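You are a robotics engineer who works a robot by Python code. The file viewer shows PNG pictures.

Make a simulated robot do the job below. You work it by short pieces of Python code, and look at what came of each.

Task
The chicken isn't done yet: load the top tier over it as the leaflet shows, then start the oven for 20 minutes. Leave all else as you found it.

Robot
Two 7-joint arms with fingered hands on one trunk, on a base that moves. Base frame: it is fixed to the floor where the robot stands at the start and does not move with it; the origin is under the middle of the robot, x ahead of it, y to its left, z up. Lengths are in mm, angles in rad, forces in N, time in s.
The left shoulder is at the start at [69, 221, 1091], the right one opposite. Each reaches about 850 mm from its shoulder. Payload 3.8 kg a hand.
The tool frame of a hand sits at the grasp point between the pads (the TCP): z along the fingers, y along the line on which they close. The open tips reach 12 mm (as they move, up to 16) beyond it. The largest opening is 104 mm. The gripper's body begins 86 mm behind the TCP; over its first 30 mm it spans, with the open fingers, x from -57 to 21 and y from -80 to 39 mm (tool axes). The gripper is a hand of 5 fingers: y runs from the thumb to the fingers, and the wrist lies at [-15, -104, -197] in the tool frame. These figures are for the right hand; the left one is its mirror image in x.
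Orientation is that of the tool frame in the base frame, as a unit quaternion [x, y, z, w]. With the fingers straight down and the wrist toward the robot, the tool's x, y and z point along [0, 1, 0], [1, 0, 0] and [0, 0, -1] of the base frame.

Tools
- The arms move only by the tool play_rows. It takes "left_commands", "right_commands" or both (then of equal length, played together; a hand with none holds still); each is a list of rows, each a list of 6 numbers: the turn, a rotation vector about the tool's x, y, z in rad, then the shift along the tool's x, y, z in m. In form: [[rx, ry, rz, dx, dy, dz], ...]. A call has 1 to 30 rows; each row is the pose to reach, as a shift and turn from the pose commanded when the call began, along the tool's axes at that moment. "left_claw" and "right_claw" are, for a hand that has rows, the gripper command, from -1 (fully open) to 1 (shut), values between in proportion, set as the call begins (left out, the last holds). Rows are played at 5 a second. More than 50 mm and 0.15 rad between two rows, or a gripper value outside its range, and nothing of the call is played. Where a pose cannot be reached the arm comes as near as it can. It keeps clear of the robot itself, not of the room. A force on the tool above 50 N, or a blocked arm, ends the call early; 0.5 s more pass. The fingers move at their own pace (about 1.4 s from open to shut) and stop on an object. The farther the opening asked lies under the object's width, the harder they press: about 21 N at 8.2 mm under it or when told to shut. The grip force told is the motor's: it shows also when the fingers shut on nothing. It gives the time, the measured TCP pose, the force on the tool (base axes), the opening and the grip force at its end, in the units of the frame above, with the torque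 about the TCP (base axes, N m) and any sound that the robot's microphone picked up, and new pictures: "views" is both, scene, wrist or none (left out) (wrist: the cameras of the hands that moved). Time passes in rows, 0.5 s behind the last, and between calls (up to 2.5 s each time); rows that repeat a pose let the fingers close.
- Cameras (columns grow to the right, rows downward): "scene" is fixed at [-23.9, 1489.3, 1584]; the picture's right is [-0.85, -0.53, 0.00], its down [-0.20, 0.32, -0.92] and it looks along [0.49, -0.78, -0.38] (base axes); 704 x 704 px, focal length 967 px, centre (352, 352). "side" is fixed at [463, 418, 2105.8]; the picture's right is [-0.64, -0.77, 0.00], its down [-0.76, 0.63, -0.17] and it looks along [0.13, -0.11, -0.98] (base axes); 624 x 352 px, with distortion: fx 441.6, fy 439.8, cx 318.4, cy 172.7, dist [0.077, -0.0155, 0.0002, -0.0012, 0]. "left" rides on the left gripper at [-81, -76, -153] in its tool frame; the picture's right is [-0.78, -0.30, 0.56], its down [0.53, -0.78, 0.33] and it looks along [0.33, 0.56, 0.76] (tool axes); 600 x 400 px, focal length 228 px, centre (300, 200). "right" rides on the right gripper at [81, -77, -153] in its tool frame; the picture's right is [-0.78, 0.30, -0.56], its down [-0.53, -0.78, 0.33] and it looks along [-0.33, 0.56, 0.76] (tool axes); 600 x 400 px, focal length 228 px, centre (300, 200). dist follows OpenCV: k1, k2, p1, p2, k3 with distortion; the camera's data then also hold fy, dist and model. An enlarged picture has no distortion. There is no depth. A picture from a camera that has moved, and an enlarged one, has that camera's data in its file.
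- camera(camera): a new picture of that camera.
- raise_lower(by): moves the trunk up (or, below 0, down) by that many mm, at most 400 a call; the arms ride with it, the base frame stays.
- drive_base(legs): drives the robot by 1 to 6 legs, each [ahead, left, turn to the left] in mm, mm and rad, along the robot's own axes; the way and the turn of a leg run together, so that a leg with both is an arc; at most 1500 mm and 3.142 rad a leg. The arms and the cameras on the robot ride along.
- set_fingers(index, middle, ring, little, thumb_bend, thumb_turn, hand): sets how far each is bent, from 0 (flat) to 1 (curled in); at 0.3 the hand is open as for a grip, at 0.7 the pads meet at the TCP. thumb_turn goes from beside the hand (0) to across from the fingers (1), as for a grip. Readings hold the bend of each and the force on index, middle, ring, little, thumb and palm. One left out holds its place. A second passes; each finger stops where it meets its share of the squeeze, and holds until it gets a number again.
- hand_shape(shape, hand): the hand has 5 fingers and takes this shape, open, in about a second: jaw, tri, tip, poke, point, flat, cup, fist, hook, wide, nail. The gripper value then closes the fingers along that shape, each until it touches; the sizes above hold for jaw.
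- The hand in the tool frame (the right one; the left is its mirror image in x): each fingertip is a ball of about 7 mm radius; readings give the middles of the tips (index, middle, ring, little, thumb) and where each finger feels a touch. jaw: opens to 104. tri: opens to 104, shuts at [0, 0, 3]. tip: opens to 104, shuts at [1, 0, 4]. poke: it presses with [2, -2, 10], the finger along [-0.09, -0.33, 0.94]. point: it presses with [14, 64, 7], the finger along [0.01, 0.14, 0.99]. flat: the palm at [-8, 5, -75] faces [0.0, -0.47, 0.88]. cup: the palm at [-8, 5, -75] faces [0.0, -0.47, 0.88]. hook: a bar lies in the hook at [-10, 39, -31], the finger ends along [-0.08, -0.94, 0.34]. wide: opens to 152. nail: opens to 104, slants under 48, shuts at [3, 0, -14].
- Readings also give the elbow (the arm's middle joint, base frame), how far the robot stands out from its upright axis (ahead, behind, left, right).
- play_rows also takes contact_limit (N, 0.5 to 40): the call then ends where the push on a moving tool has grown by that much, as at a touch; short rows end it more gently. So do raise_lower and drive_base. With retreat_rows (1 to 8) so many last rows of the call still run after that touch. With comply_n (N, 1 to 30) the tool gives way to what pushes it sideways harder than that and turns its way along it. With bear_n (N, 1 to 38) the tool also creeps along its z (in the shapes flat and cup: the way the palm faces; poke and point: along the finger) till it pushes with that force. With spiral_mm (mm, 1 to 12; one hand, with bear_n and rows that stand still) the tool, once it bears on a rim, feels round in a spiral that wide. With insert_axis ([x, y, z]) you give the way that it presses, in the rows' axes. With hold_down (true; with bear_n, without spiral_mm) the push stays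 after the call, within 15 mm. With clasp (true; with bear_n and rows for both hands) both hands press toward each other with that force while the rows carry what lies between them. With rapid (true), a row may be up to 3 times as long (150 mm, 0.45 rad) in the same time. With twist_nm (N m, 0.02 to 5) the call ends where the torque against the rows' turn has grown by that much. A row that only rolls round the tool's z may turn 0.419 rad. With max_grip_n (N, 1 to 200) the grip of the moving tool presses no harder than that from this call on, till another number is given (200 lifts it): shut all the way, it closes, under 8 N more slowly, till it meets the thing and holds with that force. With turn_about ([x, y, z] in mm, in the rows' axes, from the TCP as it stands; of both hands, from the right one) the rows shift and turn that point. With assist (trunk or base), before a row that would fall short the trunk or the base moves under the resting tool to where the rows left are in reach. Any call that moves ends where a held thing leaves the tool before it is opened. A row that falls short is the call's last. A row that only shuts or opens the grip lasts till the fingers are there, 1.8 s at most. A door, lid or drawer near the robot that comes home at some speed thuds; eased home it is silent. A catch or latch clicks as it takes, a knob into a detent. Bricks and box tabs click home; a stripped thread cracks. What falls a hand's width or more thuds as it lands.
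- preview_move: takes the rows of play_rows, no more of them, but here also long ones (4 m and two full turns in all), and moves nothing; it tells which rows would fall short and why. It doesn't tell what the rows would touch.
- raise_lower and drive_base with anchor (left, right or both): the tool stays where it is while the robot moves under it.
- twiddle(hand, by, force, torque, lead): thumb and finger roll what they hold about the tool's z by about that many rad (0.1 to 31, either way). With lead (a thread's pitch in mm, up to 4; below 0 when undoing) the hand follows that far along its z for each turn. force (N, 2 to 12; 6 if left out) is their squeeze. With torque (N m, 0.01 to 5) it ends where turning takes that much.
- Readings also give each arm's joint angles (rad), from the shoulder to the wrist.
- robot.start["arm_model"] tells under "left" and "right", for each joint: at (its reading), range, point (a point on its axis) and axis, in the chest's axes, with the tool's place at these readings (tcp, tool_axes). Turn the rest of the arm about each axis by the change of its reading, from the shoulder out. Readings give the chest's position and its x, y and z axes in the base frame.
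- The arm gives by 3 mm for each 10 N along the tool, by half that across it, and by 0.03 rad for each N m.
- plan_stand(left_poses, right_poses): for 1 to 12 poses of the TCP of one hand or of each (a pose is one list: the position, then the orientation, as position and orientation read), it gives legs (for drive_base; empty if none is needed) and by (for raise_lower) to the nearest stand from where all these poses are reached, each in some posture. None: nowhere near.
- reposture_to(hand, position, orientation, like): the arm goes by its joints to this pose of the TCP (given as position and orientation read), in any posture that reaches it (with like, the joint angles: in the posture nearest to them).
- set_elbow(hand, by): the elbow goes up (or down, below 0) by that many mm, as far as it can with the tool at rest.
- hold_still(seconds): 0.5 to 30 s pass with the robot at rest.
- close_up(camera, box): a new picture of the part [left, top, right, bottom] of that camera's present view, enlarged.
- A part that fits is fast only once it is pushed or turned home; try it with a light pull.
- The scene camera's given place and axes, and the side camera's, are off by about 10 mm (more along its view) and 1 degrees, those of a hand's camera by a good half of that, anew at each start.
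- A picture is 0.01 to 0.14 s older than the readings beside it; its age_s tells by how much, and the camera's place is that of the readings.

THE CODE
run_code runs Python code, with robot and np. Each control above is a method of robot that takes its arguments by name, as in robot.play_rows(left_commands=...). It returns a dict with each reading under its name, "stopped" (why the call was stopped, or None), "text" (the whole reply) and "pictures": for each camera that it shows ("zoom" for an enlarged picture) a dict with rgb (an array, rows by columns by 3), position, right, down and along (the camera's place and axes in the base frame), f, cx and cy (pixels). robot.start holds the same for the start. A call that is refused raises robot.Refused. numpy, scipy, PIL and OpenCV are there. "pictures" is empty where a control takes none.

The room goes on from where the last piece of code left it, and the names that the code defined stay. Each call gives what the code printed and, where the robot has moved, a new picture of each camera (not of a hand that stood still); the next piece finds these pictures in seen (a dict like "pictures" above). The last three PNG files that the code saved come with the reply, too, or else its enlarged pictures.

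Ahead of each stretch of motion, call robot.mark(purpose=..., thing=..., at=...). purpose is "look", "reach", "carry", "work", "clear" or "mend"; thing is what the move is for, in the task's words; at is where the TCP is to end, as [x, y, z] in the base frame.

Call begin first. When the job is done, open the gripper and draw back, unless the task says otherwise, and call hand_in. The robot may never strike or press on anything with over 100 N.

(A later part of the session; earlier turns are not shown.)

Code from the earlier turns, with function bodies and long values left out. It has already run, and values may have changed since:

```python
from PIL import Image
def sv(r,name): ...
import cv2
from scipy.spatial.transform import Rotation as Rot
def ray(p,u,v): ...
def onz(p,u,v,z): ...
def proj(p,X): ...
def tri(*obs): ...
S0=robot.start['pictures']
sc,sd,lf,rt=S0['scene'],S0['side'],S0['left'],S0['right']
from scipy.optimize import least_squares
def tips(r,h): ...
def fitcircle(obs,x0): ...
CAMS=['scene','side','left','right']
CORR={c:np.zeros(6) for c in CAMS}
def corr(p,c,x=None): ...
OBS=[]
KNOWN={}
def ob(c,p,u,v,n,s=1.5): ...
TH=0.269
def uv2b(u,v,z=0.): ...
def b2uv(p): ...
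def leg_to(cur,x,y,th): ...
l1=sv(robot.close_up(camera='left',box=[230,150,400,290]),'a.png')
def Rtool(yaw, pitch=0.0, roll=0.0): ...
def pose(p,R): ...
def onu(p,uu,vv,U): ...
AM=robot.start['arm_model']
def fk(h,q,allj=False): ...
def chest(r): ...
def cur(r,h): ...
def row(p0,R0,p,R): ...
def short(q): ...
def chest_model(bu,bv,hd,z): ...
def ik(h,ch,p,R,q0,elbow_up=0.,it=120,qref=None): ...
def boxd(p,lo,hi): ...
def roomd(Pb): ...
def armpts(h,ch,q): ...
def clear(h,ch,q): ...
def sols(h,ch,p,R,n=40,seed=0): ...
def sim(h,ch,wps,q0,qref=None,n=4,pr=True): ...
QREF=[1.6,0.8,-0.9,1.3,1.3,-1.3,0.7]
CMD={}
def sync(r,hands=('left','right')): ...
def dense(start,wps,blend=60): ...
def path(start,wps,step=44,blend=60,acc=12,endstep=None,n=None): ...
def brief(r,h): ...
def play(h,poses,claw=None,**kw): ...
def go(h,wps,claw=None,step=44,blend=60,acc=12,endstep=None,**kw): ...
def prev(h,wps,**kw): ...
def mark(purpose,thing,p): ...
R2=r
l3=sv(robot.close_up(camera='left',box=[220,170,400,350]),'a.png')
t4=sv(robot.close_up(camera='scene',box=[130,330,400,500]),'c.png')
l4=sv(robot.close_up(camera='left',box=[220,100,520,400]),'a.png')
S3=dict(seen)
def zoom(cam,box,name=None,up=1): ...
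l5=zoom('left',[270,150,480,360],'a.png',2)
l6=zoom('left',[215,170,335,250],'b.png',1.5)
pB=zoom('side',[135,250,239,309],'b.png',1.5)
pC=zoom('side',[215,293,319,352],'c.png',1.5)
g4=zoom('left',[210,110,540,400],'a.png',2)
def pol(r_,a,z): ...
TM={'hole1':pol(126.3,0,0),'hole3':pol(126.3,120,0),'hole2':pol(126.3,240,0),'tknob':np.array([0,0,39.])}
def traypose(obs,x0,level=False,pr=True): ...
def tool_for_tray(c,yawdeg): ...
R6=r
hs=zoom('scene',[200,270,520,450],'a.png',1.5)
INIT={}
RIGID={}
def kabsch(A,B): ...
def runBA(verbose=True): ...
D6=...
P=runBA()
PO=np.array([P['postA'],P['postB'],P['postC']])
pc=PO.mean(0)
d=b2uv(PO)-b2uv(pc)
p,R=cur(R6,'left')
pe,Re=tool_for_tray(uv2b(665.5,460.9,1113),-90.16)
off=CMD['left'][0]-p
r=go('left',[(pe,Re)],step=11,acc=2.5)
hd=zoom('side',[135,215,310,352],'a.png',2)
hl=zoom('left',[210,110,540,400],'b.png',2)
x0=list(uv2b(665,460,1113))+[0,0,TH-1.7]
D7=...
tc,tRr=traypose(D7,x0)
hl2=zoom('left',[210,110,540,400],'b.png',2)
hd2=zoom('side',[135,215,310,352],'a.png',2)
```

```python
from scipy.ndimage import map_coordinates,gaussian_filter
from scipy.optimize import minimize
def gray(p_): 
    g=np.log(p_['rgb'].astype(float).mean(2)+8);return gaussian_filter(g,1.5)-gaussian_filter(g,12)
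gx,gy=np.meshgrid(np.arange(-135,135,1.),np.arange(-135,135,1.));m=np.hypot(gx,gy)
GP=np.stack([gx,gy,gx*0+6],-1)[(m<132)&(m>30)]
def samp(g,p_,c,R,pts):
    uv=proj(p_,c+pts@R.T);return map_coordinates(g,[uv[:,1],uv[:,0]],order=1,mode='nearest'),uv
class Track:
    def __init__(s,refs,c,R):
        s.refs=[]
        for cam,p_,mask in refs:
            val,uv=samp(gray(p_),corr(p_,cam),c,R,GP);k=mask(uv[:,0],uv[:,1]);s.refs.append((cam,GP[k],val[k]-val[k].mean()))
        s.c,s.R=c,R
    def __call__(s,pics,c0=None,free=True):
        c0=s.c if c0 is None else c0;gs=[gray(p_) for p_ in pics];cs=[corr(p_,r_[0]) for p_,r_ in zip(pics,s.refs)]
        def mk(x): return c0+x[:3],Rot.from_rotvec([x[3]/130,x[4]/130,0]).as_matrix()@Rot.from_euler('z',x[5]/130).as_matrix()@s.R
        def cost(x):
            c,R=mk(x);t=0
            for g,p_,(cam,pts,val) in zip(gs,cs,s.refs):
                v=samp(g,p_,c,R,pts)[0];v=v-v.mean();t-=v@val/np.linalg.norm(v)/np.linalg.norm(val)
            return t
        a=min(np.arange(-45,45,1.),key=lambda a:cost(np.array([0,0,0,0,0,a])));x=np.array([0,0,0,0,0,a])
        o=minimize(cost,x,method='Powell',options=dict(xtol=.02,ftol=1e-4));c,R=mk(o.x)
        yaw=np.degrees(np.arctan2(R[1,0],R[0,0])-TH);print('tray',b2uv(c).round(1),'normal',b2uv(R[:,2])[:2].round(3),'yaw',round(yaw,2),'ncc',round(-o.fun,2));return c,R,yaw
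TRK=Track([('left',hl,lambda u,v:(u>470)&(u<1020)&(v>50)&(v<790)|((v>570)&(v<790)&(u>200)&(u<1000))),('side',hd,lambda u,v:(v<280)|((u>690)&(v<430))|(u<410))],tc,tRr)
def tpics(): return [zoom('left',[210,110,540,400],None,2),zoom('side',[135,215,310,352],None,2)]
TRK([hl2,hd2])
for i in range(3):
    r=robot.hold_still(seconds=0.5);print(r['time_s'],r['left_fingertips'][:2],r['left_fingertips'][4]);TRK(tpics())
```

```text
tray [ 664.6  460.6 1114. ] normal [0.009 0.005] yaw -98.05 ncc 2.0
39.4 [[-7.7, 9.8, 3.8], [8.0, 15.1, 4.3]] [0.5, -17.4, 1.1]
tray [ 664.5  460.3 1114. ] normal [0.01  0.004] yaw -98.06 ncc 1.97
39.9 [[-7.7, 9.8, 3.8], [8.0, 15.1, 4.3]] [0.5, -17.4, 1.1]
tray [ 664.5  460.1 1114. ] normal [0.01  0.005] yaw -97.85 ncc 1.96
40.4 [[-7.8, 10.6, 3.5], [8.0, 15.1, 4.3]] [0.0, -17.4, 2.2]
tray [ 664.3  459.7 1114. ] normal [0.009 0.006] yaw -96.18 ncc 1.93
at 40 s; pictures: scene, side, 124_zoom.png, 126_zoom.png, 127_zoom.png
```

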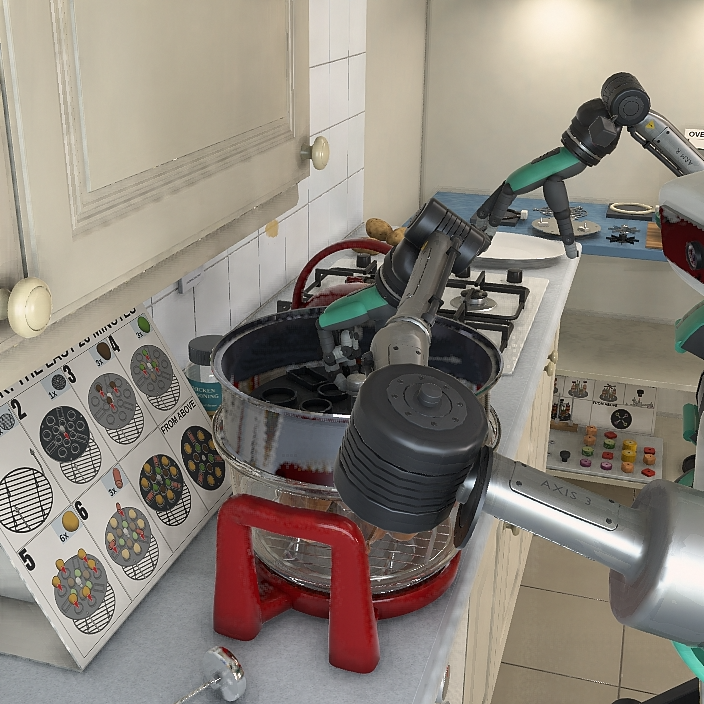

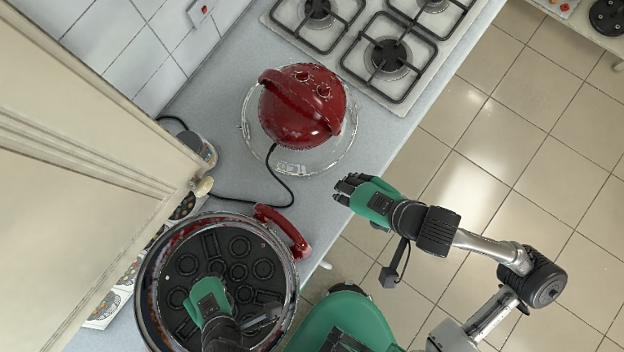

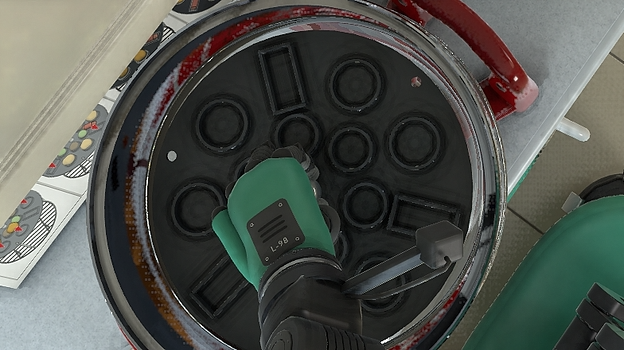

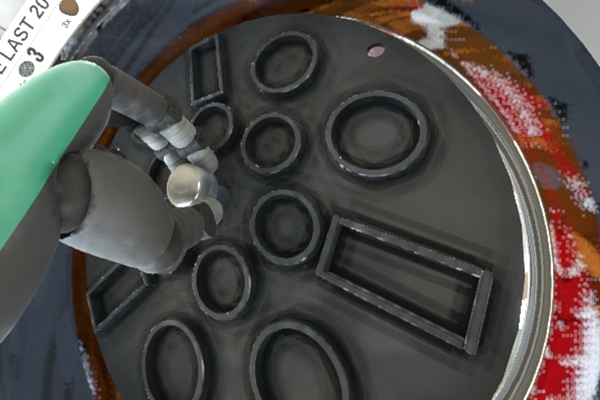

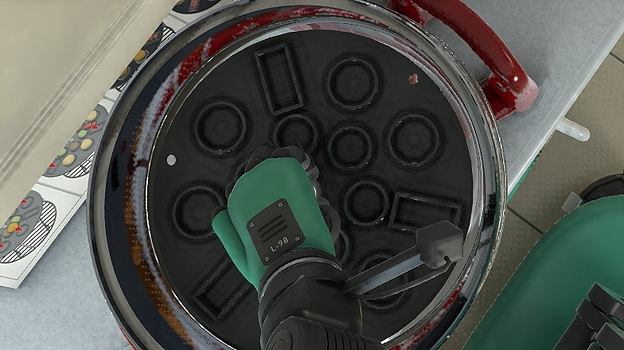

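```python
def fix(c,Rt,zt,yawt=-90.16,lev=True,gain=1.):
    yaw=np.arctan2(Rt[1,0],Rt[0,0]);Rg=Rot.from_euler('z',TH+np.radians(yawt)).as_matrix()
    dR=Rg@Rt.T if lev else Rot.from_euler('z',TH+np.radians(yawt)-yaw).as_matrix()
    p,R=CMD['left'];ct=uv2b(665.5,460.9,zt)
    return ct+dR@(p-c),dR@R
c,Rt,yaw=TRK(tpics())
pt,Rn=fix(c,Rt,1105.5)
mark('carry','top tier tray',pt)
r=go('left',[(pt,Rn)],step=5,acc=1.5);print(r['left_fingertips'])
pp=tpics();c,Rt,yaw=TRK(pp,c0=uv2b(665.5,460.9,1105.5))
Image.fromarray(pp[1]['rgb']).save('a.png')
```

```text
tray [ 664.3  459.7 1114. ] normal [0.009 0.006] yaw -96.18 ncc 1.93
left t 42.3 uvz [ 667.1  457.8 1136.3] F [-0.3, 0.2, -2.3] T [-0.03, -0.04, -0.01] w 14.6 g 21.4 ff [9.3, 11.7, 0.0, 0.1, 18.5, 0.1] 
   q [1.969, 0.159, -1.429, 1.646, 1.21, -1.552, 1.236] elbow [ 518.  812. 1270.] chest [ 200.  577. 1184.] stopped None
   > left joints allow a turn about the tool's z of: [2.269, -1.396]
   > stops so far: 1
[[-7.8, 10.6, 3.5], [8.0, 15.1, 4.3], [25.3, -4.1, -64.5], [37.0, -5.5, -71.0], [0.0, -17.4, 2.2]]
tray [ 666.5  461.1 1105.9] normal [-0.022 -0.003] yaw -88.92 ncc 1.88
at 42 s; pictures: scene, left, side, a.png
```

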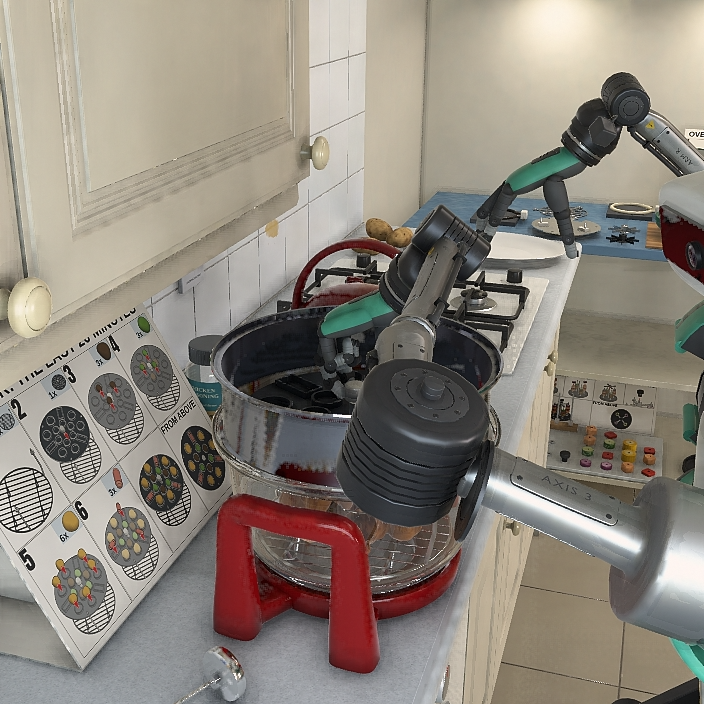

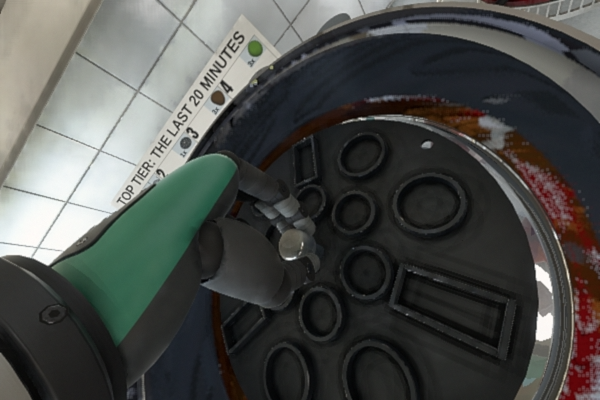

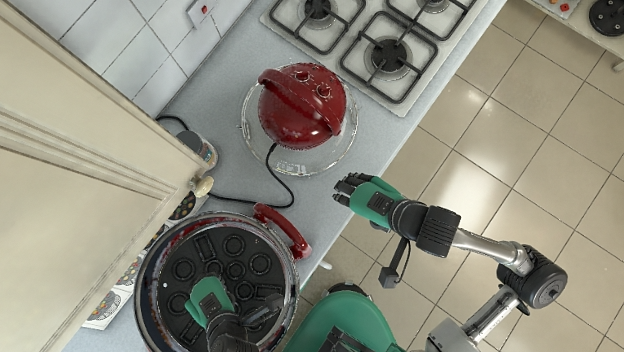

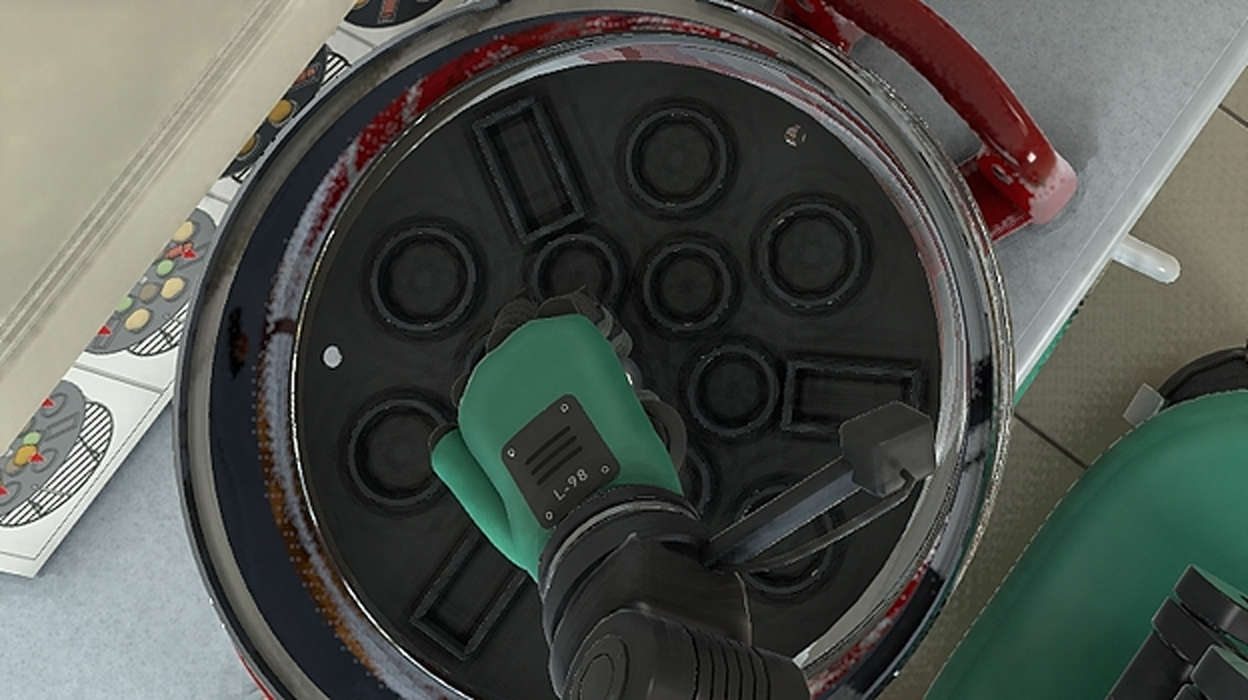

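```python
def draw(p_,cam,pts,name,col=(255,0,0),r_=4):
    im=p_['rgb'].copy();q=corr(p_,cam)
    for X in pts:
        u,v=proj(q,X);cv2.drawMarker(im,(int(round(u)),int(round(v))),col,cv2.MARKER_CROSS,2*r_,1)
    Image.fromarray(im).save(name);return im
zA=zoom('side',[200,210,304,269],None,2);zB=zoom('side',[135,250,239,309],None,2)
tipsP=PO+[0,0,16.5]
ims=[]
for z_,k in((zA,0),(zB,1)):
    u,v=proj(corr(z_,'side'),tipsP[k]);print(u,v,proj(corr(z_,'side'),PO[k]))
    im=z_['rgb'][int(v)-60:int(v)+60,int(u)-60:int(u)+60];im=cv2.resize(im,None,fx=4,fy=4,interpolation=cv2.INTER_CUBIC);cv2.drawMarker(im,(240,240),(255,0,0),cv2.MARKER_CROSS,14,1);ims.append(im)
Image.fromarray(np.hstack(ims)).save('a.png')
zl=zoom('left',[380,110,480,177],None,1.5);draw(zl,'left',[tipsP[0]],'b.png')
print(b2uv(c+Rt@TM['hole1']),b2uv(c+Rt@TM['hole3']),b2uv(c+Rt@TM['hole2']),b2uv(tipsP))
```

```text
703.5670089210518 373.1185180874096 [714.546 374.632]
392.7660404059834 389.4628257595027 [421.138 383.242]
[ 668.883  334.812 1105.589] [ 774.654  526.281 1108.343] [ 555.985  522.176 1103.629] [[ 665.142  334.67  1098.105]
 [ 775.055  523.699 1098.517]
 [ 556.242  524.367 1098.74 ]]
at 42 s; pictures: a.png, b.png
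```

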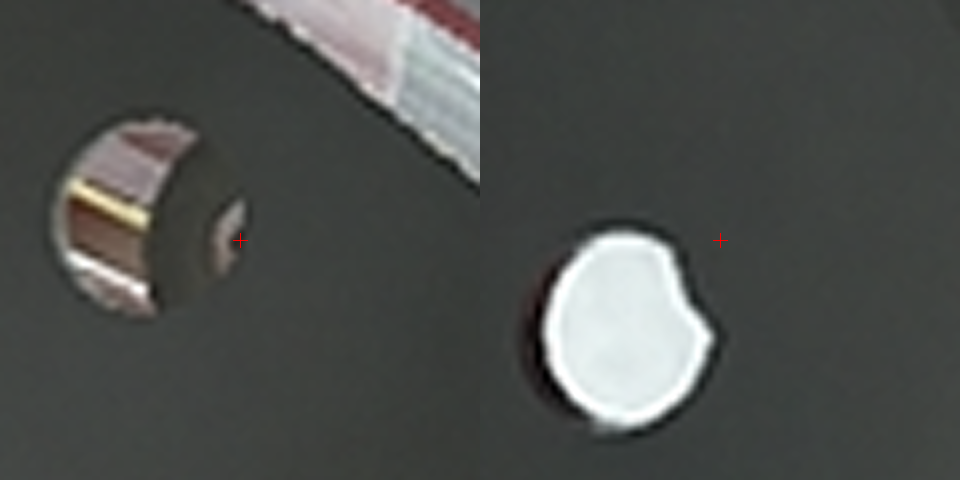

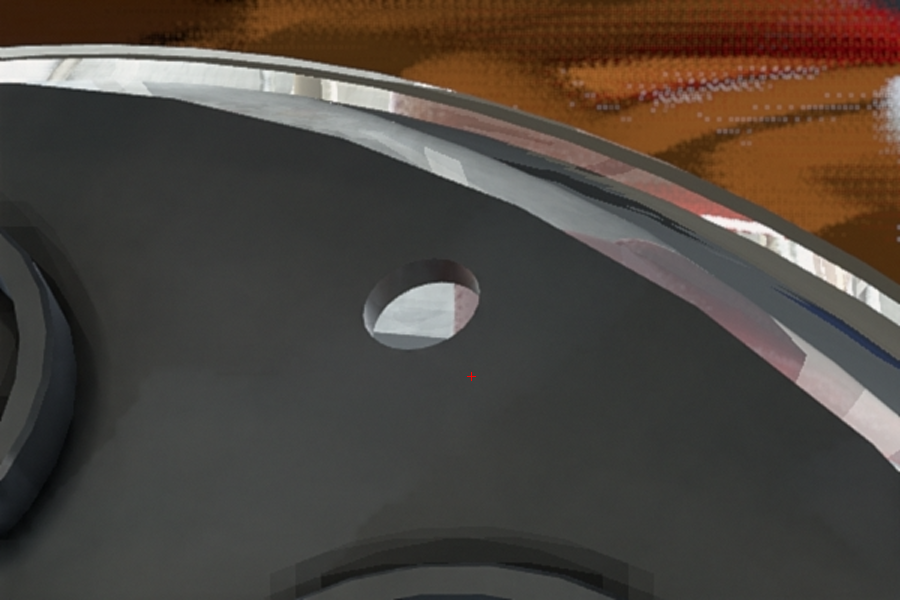

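```python
Rt2=Rot.from_rotvec(uv2b(0,.011,0)).as_matrix()@Rt
p1_,Rn=fix(c,Rt2,1105.5)
pt=p1_-[0,0,21.5]
mark('carry','top tier tray',pt)
rows=[(p1_,Rn)]*2+[(p1_-[0,0,d],Rn) for d in np.linspace(2,21.5,9)]
r=play('left',rows,contact_limit=3.5);print(r['left_fingertips'])
pp=tpics();c,Rt,yaw=TRK(pp,c0=uv2b(665.5,460.9,r['left_position'][2]-30))
Image.fromarray(pp[1]['rgb']).save('a.png');Image.fromarray(pp[0]['rgb']).save('b.png')
```

```text
left t 45.3 uvz [ 664.3  456.1 1115.2] F [-0.1, -0.2, -1.4] T [-0.02, -0.01, 0.0] w 14.7 g 20.8 ff [9.1, 12.2, 0.1, 0.0, 19.0, 0.0] 
   q [1.932, 0.169, -1.443, 1.672, 1.189, -1.525, 1.241] elbow [ 524.  817. 1258.] chest [ 200.  577. 1184.] stopped stopped in row 11 (left hand): the force on the tool changed by as much as was asked; the commanded pose now lies on the row's line, as far along as the tool got
   > left joints allow a turn about the tool's z of: [2.443, -1.396]
   > stops so far: 1
   > stopped in row 11 (left hand): the force on the tool changed by as much as was asked; the commanded pose now lies on the row's line, as far along as the tool got
[[-7.8, 10.6, 3.5], [8.2, 14.9, 3.0], [25.3, -4.1, -64.5], [37.0, -5.5, -71.0], [-1.6, -16.7, 2.1]]
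tray [ 664.5  460.2 1086.5] normal [-0.024  0.002] yaw -89.82 ncc 1.69
at 45 s; pictures: scene, left, side, a.png, b.png
```

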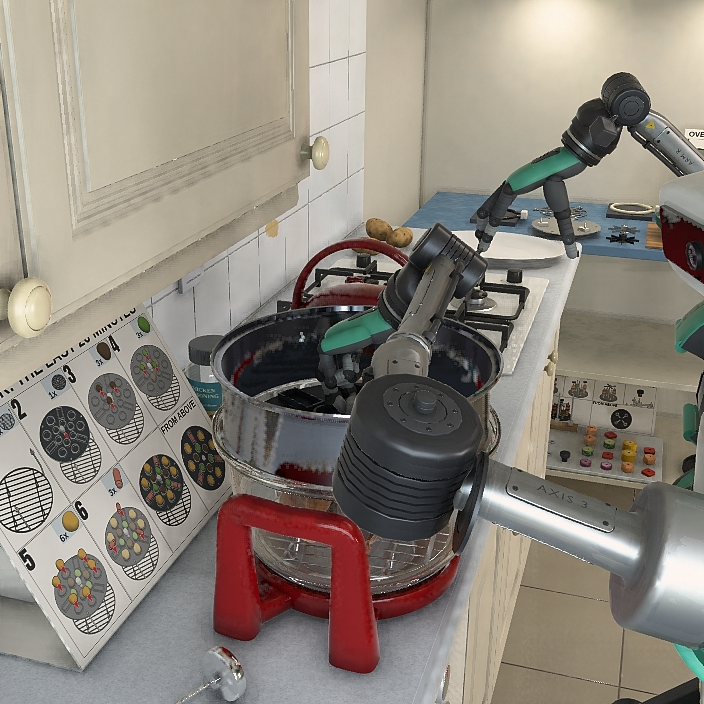

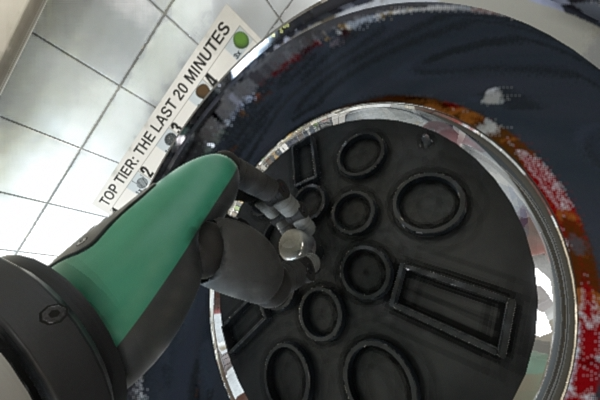

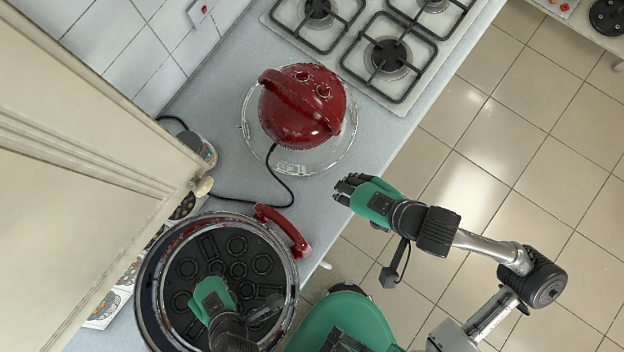

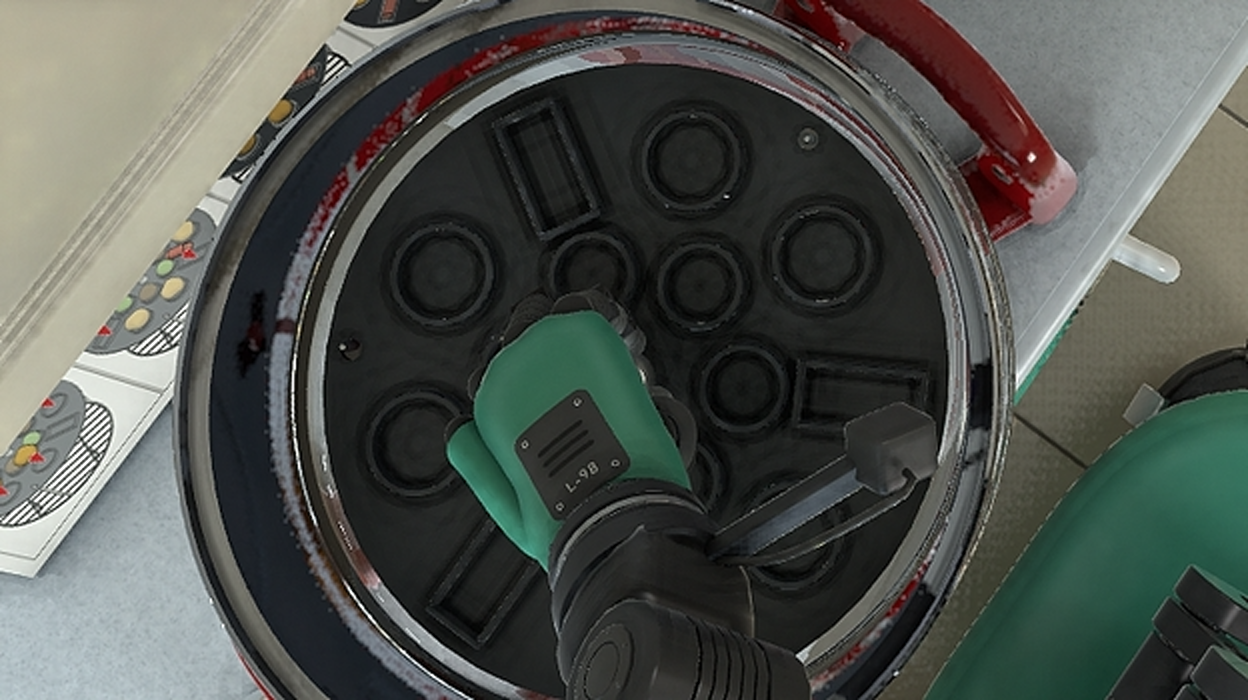

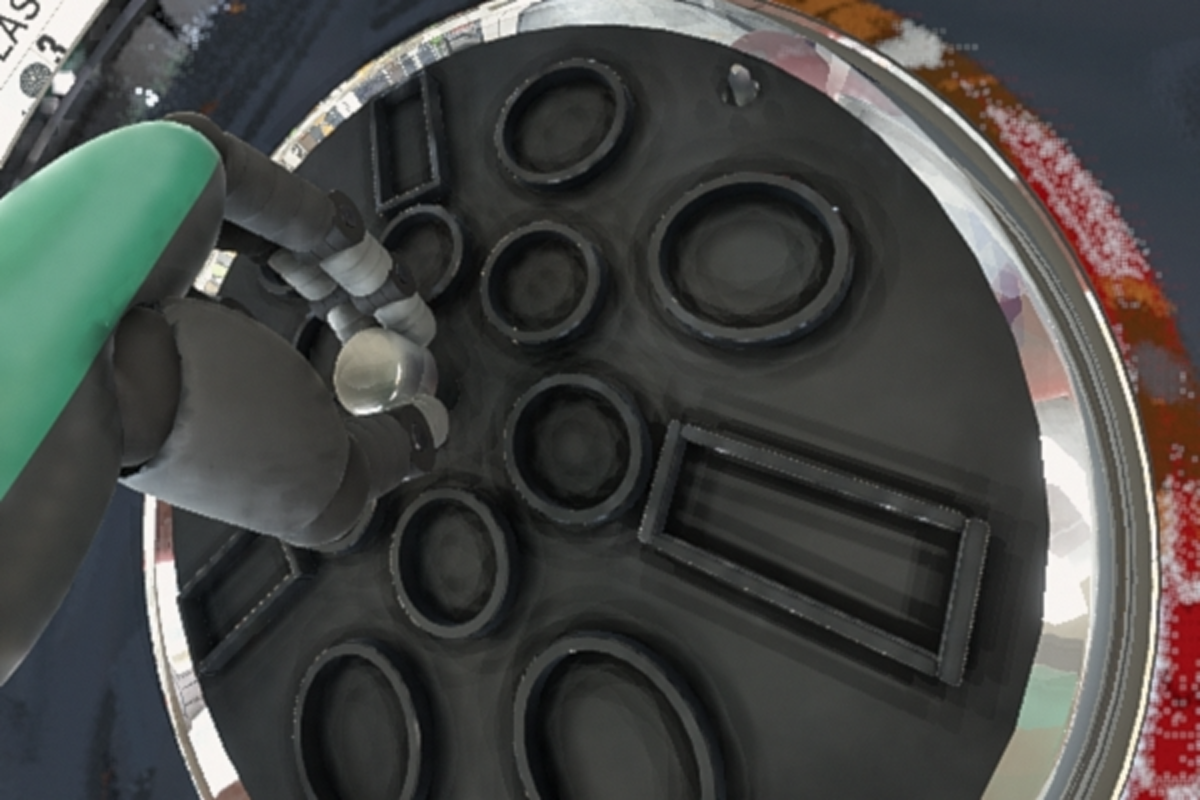

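```python
R8=r
def it(p_,cam,u,v,z): return b2uv(onz(corr(p_,cam),u,v,z)).round(0)
print('l6 chest',it(l6,'left',255,270,929),'pigA',it(l6,'left',432,275,924),it(l6,'left',424,420,924),'pigB',it(l6,'left',340,422,924),it(l6,'left',255,420,924),'pigC',it(l6,'left',228,172,924),it(l6,'left',310,150,924),'pot',it(l6,'left',395,180,933),'spr',it(l6,'left',405,570,928))
print('g4 chest',it(g4,'left',118,636,929),'spr',it(g4,'left',177,722,928),'pot',it(g4,'left',180,585,933),'pot',it(g4,'left',135,470,933),'corner',it(g4,'left',72,775,924))
print('l3 chest',it(l3,'left',145,326,929),it(l3,'left',177,336,928),'corner',it(l3,'left',140,388,924),it(l3,'left',345,17,924),it(l3,'left',457,240,924))
print('l1',it(l1,'left',143,206,933),it(l1,'left',157,240,924))
for n in('c1','s1','p1','p2','p3'): print(n,b2uv(P[n]))
L4=corr(l4,'left')
def size(p_,cam,X,pts):
    q=corr(p_,cam);return [round(float(np.linalg.norm(np.cross(ray(q,*uv)[1],X-q['position']))),1) for uv in pts]
print('c1',size(l4,'left',P['c1'],[(498,352),(572,380),(530,334),(540,395)]),'s1',size(l4,'left',P['s1'],[(462,196),(515,199),(488,179),(488,218)]),'p3',size(l4,'left',P['p3'],[(478,258),(561,272),(512,234),(520,294)]),'p2',size(l4,'left',P['p2'],[(453,135),(521,133),(485,110),(485,158)]),'p1',size(l4,'left',P['p1'],[(435,55),(494,42),(464,27),(464,71)]))
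L5=corr(l5,'left')
for nm,pts in dict(ic=[(582,410),(697,415),(597,410),(683,415)],o2=[(724,293),(882,293),(740,293),(866,293)],rect=[(720,409),(917,507),(870,595),(681,486),(727,424),(895,508),(857,577),(694,482)]).items():
    print(nm,[ (b2uv(onz(L5,*uv,925))[:2]-[770.2,1135.4]).round(0) for uv in pts])
```

```text
l6 chest [ 856. 1366.  929.] pigA [ 847. 1303.  924.] [ 808. 1300.  924.] pigB [ 810. 1329.  924.] [ 813. 1362.  924.] pigC [ 892. 1390.  924.] [ 893. 1356.  924.] pot [ 872. 1312.  933.] spr [ 769. 1297.  928.]
g4 chest [ 681. 1358.  929.] spr [ 651. 1309.  928.] pot [ 705. 1311.  933.] pot [ 760. 1358.  933.] corner [ 620. 1386.  924.]
l3 chest [ 682. 1352.  929.] [ 653. 1302.  928.] corner [ 619. 1380.  924.] [909. 935. 924.] [614. 939. 924.]
l1 [ 880. 1304.  933.] [ 826. 1302.  924.]
c1 [651.247 965.295 933.002]
s1 [754.207 967.133 930.144]
p1 [882.225 958.904 937.541]
p2 [801.372 959.866 937.812]
p3 [707.409 962.221 936.886]
c1 [17.4, 14.6, 15.1, 17.1] s1 [15.5, 14.1, 14.1, 15.1] p3 [20.1, 19.2, 20.2, 18.0] p2 [20.5, 18.7, 19.7, 18.0] p1 [20.6, 19.1, 18.7, 19.0]
ic [array([-23., -23.]), array([-25., -61.]), array([-23., -28.]), array([-25., -57.])]
o2 [array([ 15., -73.]), array([  12., -118.]), array([ 15., -78.]), array([  12., -114.])]
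rect [array([-23., -68.]), array([ -51., -118.]), array([ -76., -103.]), array([-48., -54.]), array([-28., -70.]), array([ -52., -113.]), array([ -71., -101.]), array([-47., -58.])]
at 45 s; pictures: none, as the robot has not moved
```

```python
SC=corr(sc,'scene')
def onv(p,uu,vv,V):
    o,d=ray(p,uu,vv);o=b2uv(o);d=b2uv(d);return (o+d*(V-o[1])/d[1]).round()
for uv in [(661,213),(664,185),(700,172),(668,250),(700,275),(675,340),(683,430),(700,690)]: print(uv,onv(SC,*uv,577),onv(SC,*uv,640))
Image.fromarray(cv2.resize(S3['scene']['rgb'][120:704,560:704],None,fx=1.5,fy=1.5)).save('a.png')
hz=zoom('scene',[560,140,704,380],'b.png')
Image.fromarray(cv2.resize(S0['side']['rgb'][150:352,380:624],None,fx=3,fy=3,interpolation=cv2.INTER_CUBIC)).save('c.png')
```

```text
(661, 213) [ 362.  577. 1395.] [ 363.  640. 1409.]
(664, 185) [ 362.  577. 1419.] [ 363.  640. 1431.]
(700, 172) [ 335.  577. 1431.] [ 338.  640. 1443.]
(668, 250) [ 352.  577. 1363.] [ 354.  640. 1380.]
(700, 275) [ 323.  577. 1343.] [ 327.  640. 1361.]
(675, 340) [ 336.  577. 1281.] [ 339.  640. 1304.]
(683, 430) [ 318.  577. 1194.] [ 322.  640. 1224.]
(700, 690) [265. 577. 908.] [273. 640. 958.]
at 45 s; pictures: a.png, b.png, c.png
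```

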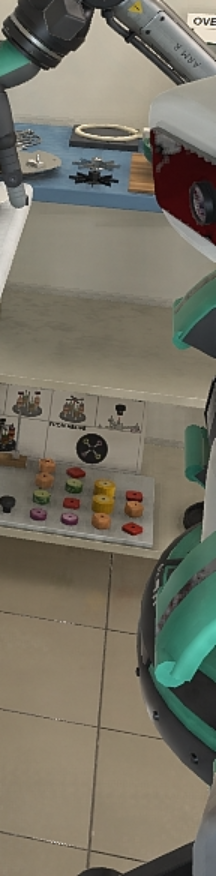

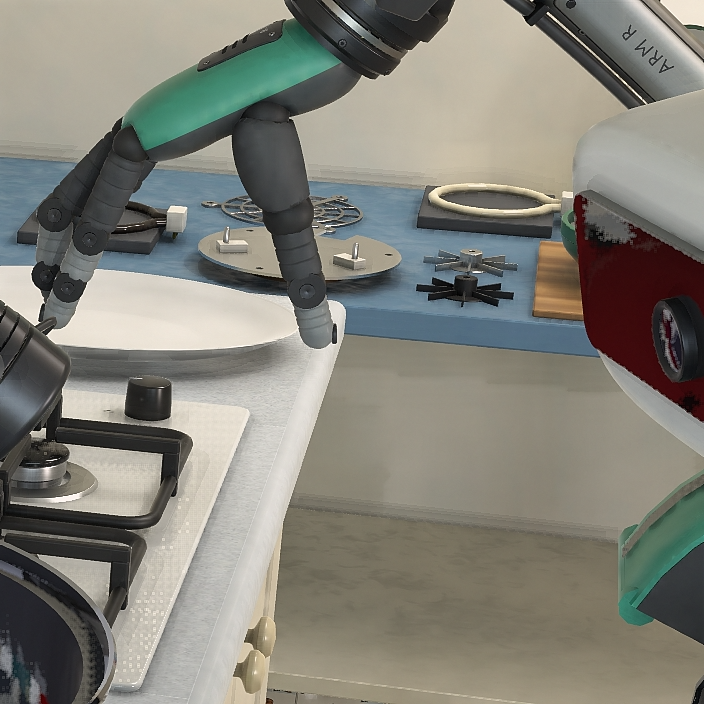

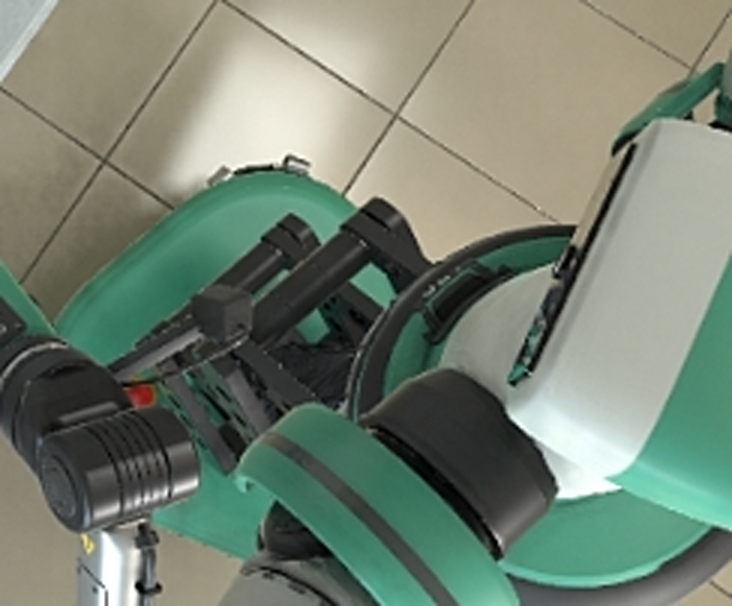

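```python
def intool(p_,cam,rr,h,u,v,x):
    p,R=cur(rr,h);o,d=ray(corr(p_,cam),u,v);o=R.T@(o-p);d=R.T@d;return (o+d*(x-o[0])/d[0]).round(0)
for nm,(u,v,x) in dict(mtip=(464,370,9),mdip=(425,345,9),mpip=(400,285,9),rpip=(385,267,26),lpip=(431,266,42),ldip=(490,240,40),ltip=(488,185,37),lmcp=(410,170,42),ttip=(572,380,0),tip_=(583,327,4),tmcp=(613,235,2),tbase=(618,140,2),back=(385,150,10),back2=(480,45,10)).items(): print(nm,intool(hs,'scene',R6,'left',u,v,x))
print()
for nm,(u,v,x) in dict(lpip=(129,331,48),ldip=(95,386,48),rpip=(90,318,32),ttip=(592,492,0),tip_=(555,411,6),tmcp=(533,280,2),tbase=(500,170,2),lmcp=(205,205,42)).items(): print(nm,intool(t4,'scene',R2,'left',u,v,x))
```

```text
mtip [ 9. 18.  4.]
mdip [ 9. 33. -3.]
mpip [  9.  42. -22.]
rpip [ 26.  38. -34.]
lpip [ 42.  12. -43.]
ldip [ 40.  -9. -54.]
ltip [ 37.  -6. -71.]
lmcp [ 42.  20. -74.]
ttip [  0. -19.   4.]
tip_ [  4. -24. -17.]
tmcp [  2. -34. -50.]
tbase [  2. -35. -82.]
back [ 10.  47. -69.]
back2 [  10.   12. -109.]

lpip [ 48.  39. -46.]
ldip [ 48.  49. -30.]
rpip [ 32.  58. -40.]
ttip [  0. -60.   5.]
tip_ [  6. -52. -20.]
tmcp [  2. -45. -52.]
tbase [  2. -37. -79.]
lmcp [ 42.  21. -78.]
at 45 s; pictures: none, as the robot has not moved
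```

```python
def handsph(w):
    t=w/2+7;S=[]
    def link(a,b,ra,rb,n=4):
        for s in np.linspace(0,1,n): S.append(list(np.array(a)*(1-s)+np.array(b)*s)+[ra*(1-s)+rb*s])
    for x in(-8,8.5):
        tip=(x,t,4);dip=(x,33+.7*(t-18),-4-.2*(t-18));pip=(x,42+.4*(t-18),-24-.4*(t-18));mcp=(x,31,-72)
        link(tip,dip,7.3,8.5,3);link(dip,pip,8.5,9.5,3);link(pip,mcp,9.5,12)
    ip=(0,-24-.68*(t-19),-18);mc=(0,-34-.27*(t-19),-51)
    link((0,-t,3),ip,7.5,9.5,3);link(ip,mc,9.5,12,3);link(mc,(0,-36,-82),15,19,3)
    link((26,36,-34),(26,30,-74),9.5,12,3);link((26,36,-34),(26,-6,-45),9.5,8,3);link((42,14,-43),(42,21,-76),9.5,13,3);link((42,14,-43),(38,-9,-52),9.5,8,2)
    S+=[[x,28,-80,20] for x in(-4,15,36)]+[[x,0,-100,24] for x in(0,34)]+[[15,-40,-116,42],[15,-62,-141,44],[15,-104,-197,48],[-81,-76,-153,28],[-45,-72,-150,14]]
    return np.array(S,float)
SZ=915.;PZ=1085.;TC=np.array([665.3,460.7]);TYAW=-90.1
FOOD={'c1':[651.2,965.3,932,16],'s1':[754.2,967.1,930,14.7],'p1':[882.2,958.9,936,19.5],'p2':[801.4,959.9,936,19.5],'p3':[707.4,962.2,936,19.5],
 'c2':[681,1356,931,16],'c3':[856,1366,931,16],'s2':[652,1305,930,14.7],'s3':[769,1297,930,14.7],'p4':[705,1311,935,19.5],'p5':[760,1358,935,19.5],'p6':[878,1306,935,19.5]}
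PIGS={'gA':[827,1302,925,0.],'gB':[811,1345,925,90.],'gC':[892,1373,925,90.]}
PLACED={}
def obst(skip=None):
    S=[v for k,v in FOOD.items() if k!=skip]+[v for k,v in PLACED.items() if k!=skip]
    for k,v in PIGS.items():
        if k!=skip: S+=[[v[0]+s*np.cos(np.radians(v[3])),v[1]+s*np.sin(np.radians(v[3])),v[2],10] for s in(-14,-5,5,14)]
    S+=[[*TC,PZ+z,r_] for z,r_ in((8,7),(24,13),(31,13))]+[[*(TC+pol(126,TYAW+a,0)[:2]),PZ+10,4] for a in(0,120,240)]
    return np.array(S,float)
def handclear(p,R,w,skip=None):
    H=handsph(w);X=b2uv(p+H[:,:3]@R.T);r_=H[:,3];O=obst(skip);d={}
    d['items']=(np.linalg.norm(X[:,None]-O[None,:,:3],axis=2)-r_[:,None]-O[None,:,3]).min()
    if b2uv(p)[1]<700:
        rr=np.hypot(X[:,0]-TC[0],X[:,1]-TC[1]);d['wall']=(np.hypot(np.maximum(np.abs(rr-160)-8,0),np.maximum(X[:,2]-1182,0))-r_).min()-3
        d['floor']=(X[:,2]-r_).min()-(PZ+8)+4
    else:
        d['floor']=(X[:,2]-r_).min()-SZ+2
        e=np.minimum(np.minimum(np.abs(X[:,0]-616),np.abs(X[:,0]-908)),np.minimum(np.abs(X[:,1]-938),np.abs(X[:,1]-1385)))
        d['rim']=(np.hypot(e,np.maximum(X[:,2]-924,0))-r_-1).min()+2
        d['wall']=(np.minimum(1465-X[:,1],1110-X[:,0])-r_).min()
    d['cab']=(boxd(X,[790,265,1303],[1200,1500,2200])-r_).min()-12
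    return d
def selfclear(h,ch,q):
    Pp,rad,pts=armpts(h,ch,q);X=(Pp-ch[0])@ch[1]
    return int(np.minimum(boxd(X,[-80,-95,160],[140,95,300])-rad,boxd(X,[-100,-120,-300],[115,120,130])-rad)[5:].min())
def armok(h,ch,p,R,q0=None):
    best=None
    for qr in ([q0] if q0 is not None else [])+[QREF,[1.9,.15,-1.4,1.6,1.2,-1.5,1.2]]:
        q,e,a=ik(h,ch,p,R,qr,it=35,qref=qr)
        if e<.5 and a<.005:
            lo,hi=np.array(AM[h]['range']).T;m=np.minimum(q-lo,hi-q).min();c,el=clear(h,ch,q);return q,round(float(m),2),selfclear(h,ch,q),el
    return None
def cands(X,w,ch,skip=None,yaws=range(-150,130,10),pitches=(-10,0,7,14,21),rolls=(-30,-20,-10,0,10,20,30),yaw0=0,top=3,cap=6,wy=.012,h='left',maxtry=25):
    C=[];sh=ch[0]+ch[1]@np.array([39.7,221,0])
    for y in yaws:
        for pi_ in pitches:
            for ro in rolls:
                R=Rtool(*np.radians([y,pi_,ro]));p=uv2b(*X[:3])-R@np.array([0,0,3.5])
                reach=np.linalg.norm(p+R@np.array([15,-104,-197])-sh)
                if reach>612: continue
                d=handclear(p,R,w,skip);C.append((min(min(d.values()),cap)-abs(pi_)*.1-abs(ro)*.07-abs(y-yaw0)*wy-max(0,reach-595)*.06,y,pi_,ro,p,R,d,reach))
    C.sort(key=lambda c:-c[0]);out=[]
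    for c in C[:maxtry]:
        a=armok(h,ch,c[4],c[5])
        if a and a[1]>.08 and a[2]>15:
            print('  ypr',c[1:4],'score %.1f'%c[0],{k:round(float(v)) for k,v in c[6].items()},'reach',int(c[7]),a[0].round(1),a[1:]);out.append(c)
            if len(out)>=top: break
    return out
def pocket(r_,a,z): return np.array([*(TC+pol(r_,TYAW+a,0)[:2]),PZ+z])
chN=chest(R8);chF=chest_model(285,580,0,1150)
print('c1');cands(np.array(FOOD['c1'])+[0,0,1,0],42,chN,'c1',yaw0=55)
for k in('c2','c3'): print(k);cands(np.array(FOOD[k])+[0,0,1,0],42,chF,k,yaw0=55)
for a in(0,120,240): print('pocket',a,pocket(48.7,a,19).round());cands(pocket(48.7,a,19),40,chF,yaw0=-25)
```

```text
c1
  ypr (50, -10, 0) score 4.9 {'items': 10, 'floor': 7, 'rim': 9, 'wall': 399, 'cab': 188} reach 378 [ 1.2  1.4 -1.2  2.   1.  -1.5  1.5] (0.48, 283, array([ 308., 1083., 1160.]))
  ypr (60, -10, 0) score 4.9 {'items': 16, 'floor': 7, 'rim': 8, 'wall': 384, 'cab': 181} reach 383 [ 1.2  1.4 -1.2  2.   1.  -1.6  1.7] (0.4, 281, array([ 320., 1079., 1155.]))
  ypr (70, -10, 0) score 4.8 {'items': 21, 'floor': 7, 'rim': 8, 'wall': 371, 'cab': 174} reach 390 [ 1.2  1.3 -1.2  2.   1.  -1.7  1.8] (0.31, 277, array([ 331., 1075., 1150.]))
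c2
  ypr (20, 0, 0) score 5.6 {'items': 11, 'floor': 11, 'rim': 7, 'wall': 46, 'cab': 212} reach 586 [ 1.4  1.6 -1.3  0.9  1.9 -0.9 -0.5] (0.85, 290, array([ 353., 1094., 1147.]))
  ypr (10, 0, 0) score 5.1 {'items': 11, 'floor': 11, 'rim': 11, 'wall': 49, 'cab': 214} reach 601 [ 1.3  1.5 -1.1  0.7  2.  -1.1 -0.8] (0.68, 288, array([ 374., 1092., 1140.]))
  ypr (30, 7, 0) score 5.0 {'items': 14, 'floor': 9, 'rim': 7, 'wall': 49, 'cab': 231} reach 553 [ 1.5  1.8 -1.5  1.1  1.8 -0.7 -0.1] (0.81, 289, array([ 312., 1093., 1153.]))
c3
  ypr (80, 7, -30) score 2.1 {'items': 11, 'floor': 9, 'rim': 6, 'wall': 43, 'cab': 166} reach 606 [ 1.3  1.2 -1.   0.7  1.  -0.7  1.2] (0.62, 265, array([ 463., 1062., 1101.]))
  ypr (70, 14, -20) score 1.6 {'items': 8, 'floor': 5, 'rim': 9, 'wall': 47, 'cab': 167} reach 605 [ 1.3  1.2 -1.   0.7  0.9 -0.7  1. ] (0.64, 265, array([ 464., 1062., 1102.]))
  ypr (80, 14, -20) score 1.5 {'items': 12, 'floor': 5, 'rim': 9, 'wall': 49, 'cab': 162} reach 603 [ 1.3  1.1 -1.1  0.7  0.7 -0.8  1.3] (0.66, 261, array([ 474., 1056., 1102.]))
pocket 0 [ 665.  412. 1104.]
  ypr (-30, 0, 0) score 5.9 {'items': 21, 'wall': 50, 'floor': 7, 'cab': 108} reach 437 [ 1.9  0.  -1.2  1.8  1.2 -1.6  1.2] (0.36, 73, array([ 624.,  786., 1198.]))
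  ypr (-20, 0, 0) score 5.9 {'items': 22, 'wall': 48, 'floor': 7, 'cab': 112} reach 443 [ 1.9 -0.  -1.2  1.8  1.2 -1.7  1.3] (0.27, 65, array([ 622.,  772., 1205.]))
  ypr (-40, 0, 0) score 5.8 {'items': 16, 'wall': 50, 'floor': 7, 'cab': 104} reach 435 [ 1.8  0.1 -1.2  1.8  1.2 -1.6  1. ] (0.45, 85, array([ 626.,  798., 1190.]))
pocket 120 [ 708.  485. 1104.]
  ypr (-30, 0, 0) score 5.9 {'items': 21, 'wall': 35, 'floor': 7, 'cab': 80} reach 414 [ 1.8  0.3 -1.2  1.9  1.2 -1.6  1. ] (0.39, 114, array([ 622.,  855., 1181.]))
  ypr (-20, 0, 0) score 5.9 {'items': 16, 'wall': 35, 'floor': 7, 'cab': 83} reach 417 [ 1.8  0.2 -1.2  1.9  1.2 -1.7  1.2] (0.3, 104, array([ 623.,  843., 1188.]))
  ypr (-40, 0, 0) score 5.8 {'items': 26, 'wall': 36, 'floor': 7, 'cab': 76} reach 416 [ 1.8  0.3 -1.2  1.9  1.3 -1.5  0.8] (0.47, 111, array([ 621.,  865., 1173.]))
pocket 240 [ 623.  485. 1104.]
  ypr (-90, 0, 0) score 5.2 {'items': 10, 'wall': 44, 'floor': 7, 'cab': 92} reach 402 [ 1.6  0.3 -1.   1.9  1.7 -1.5  0. ] (0.54, 58, array([ 621.,  870., 1133.]))
  ypr (-100, 0, 0) score 5.1 {'items': 12, 'wall': 48, 'floor': 7, 'cab': 74} reach 418 [ 1.6  0.3 -1.   1.9  1.7 -1.5 -0.2] (0.49, 72, array([ 623.,  858., 1123.]))
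  ypr (-80, 0, 0) score 5.1 {'items': 6, 'wall': 40, 'floor': 7, 'cab': 110} reach 388 [ 1.7  0.4 -1.   2.   1.6 -1.4  0.2] (0.52, 46, array([ 619.,  878., 1143.]))
at 45 s; pictures: none, as the robot has not moved
```

```python
def claw(w): return float(1-2*w/103.8)
def YPR(y,p=0,r=0): return Rtool(*np.radians([y,p,r]))
p,R=CMD['left']
mark('clear','top tier tray',p+[0,0,100])
r=play('left',[(p,R)]*2,claw=claw(44))
hv=uv2b(648,962,1005)
W=[(p+[0,0,105],YPR(-12),45),(uv2b(645,760,1215),YPR(15,8),90),(hv,YPR(55))]
prev('left',W)
mark('reach','chestnut',hv)
r=go('left',W);R9=r
a1=zoom('left',[170,50,380,190],'a.png',2)
a2=zoom('left',[270,160,450,280],'b.png',1.5)
tr=zoom('side',[135,215,310,352],'c.png',2)
```

```text
left t 47.0 uvz [ 664.5  456.  1114.8] F [-0.2, -0.1, -0.4] T [-0.01, -0.02, -0.01] w 45.3 g 0.0 ff [0.0, 0.1, 0.0, 0.1, 0.1, 0.0] 
   q [1.93, 0.169, -1.443, 1.67, 1.187, -1.525, 1.239] elbow [ 524.  818. 1256.] chest [ 200.  577. 1184.] stopped None
   > left joints allow a turn about the tool's z of: [2.443, -1.396]
   > stops so far: 1
20 rows: every row is in reach
left t 51.4 uvz [ 649.   964.3 1004.1] F [-0.4, -0.8, 0.2] T [0.01, -0.02, 0.01] w 45.4 g 0.1 ff [0.0, 0.1, 0.0, 0.0, 0.0, 0.1] 
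   q [1.637, 1.431, -1.463, 2.147, 0.96, -1.688, 1.621] elbow [ 314. 1079. 1184.] chest [ 200.  577. 1185.] stopped None
   > left joints allow a turn about the tool's z of: [4.189, -1.571]
   > stops so far: 1
at 51 s; pictures: scene, left, side, a.png, b.png, c.png
```

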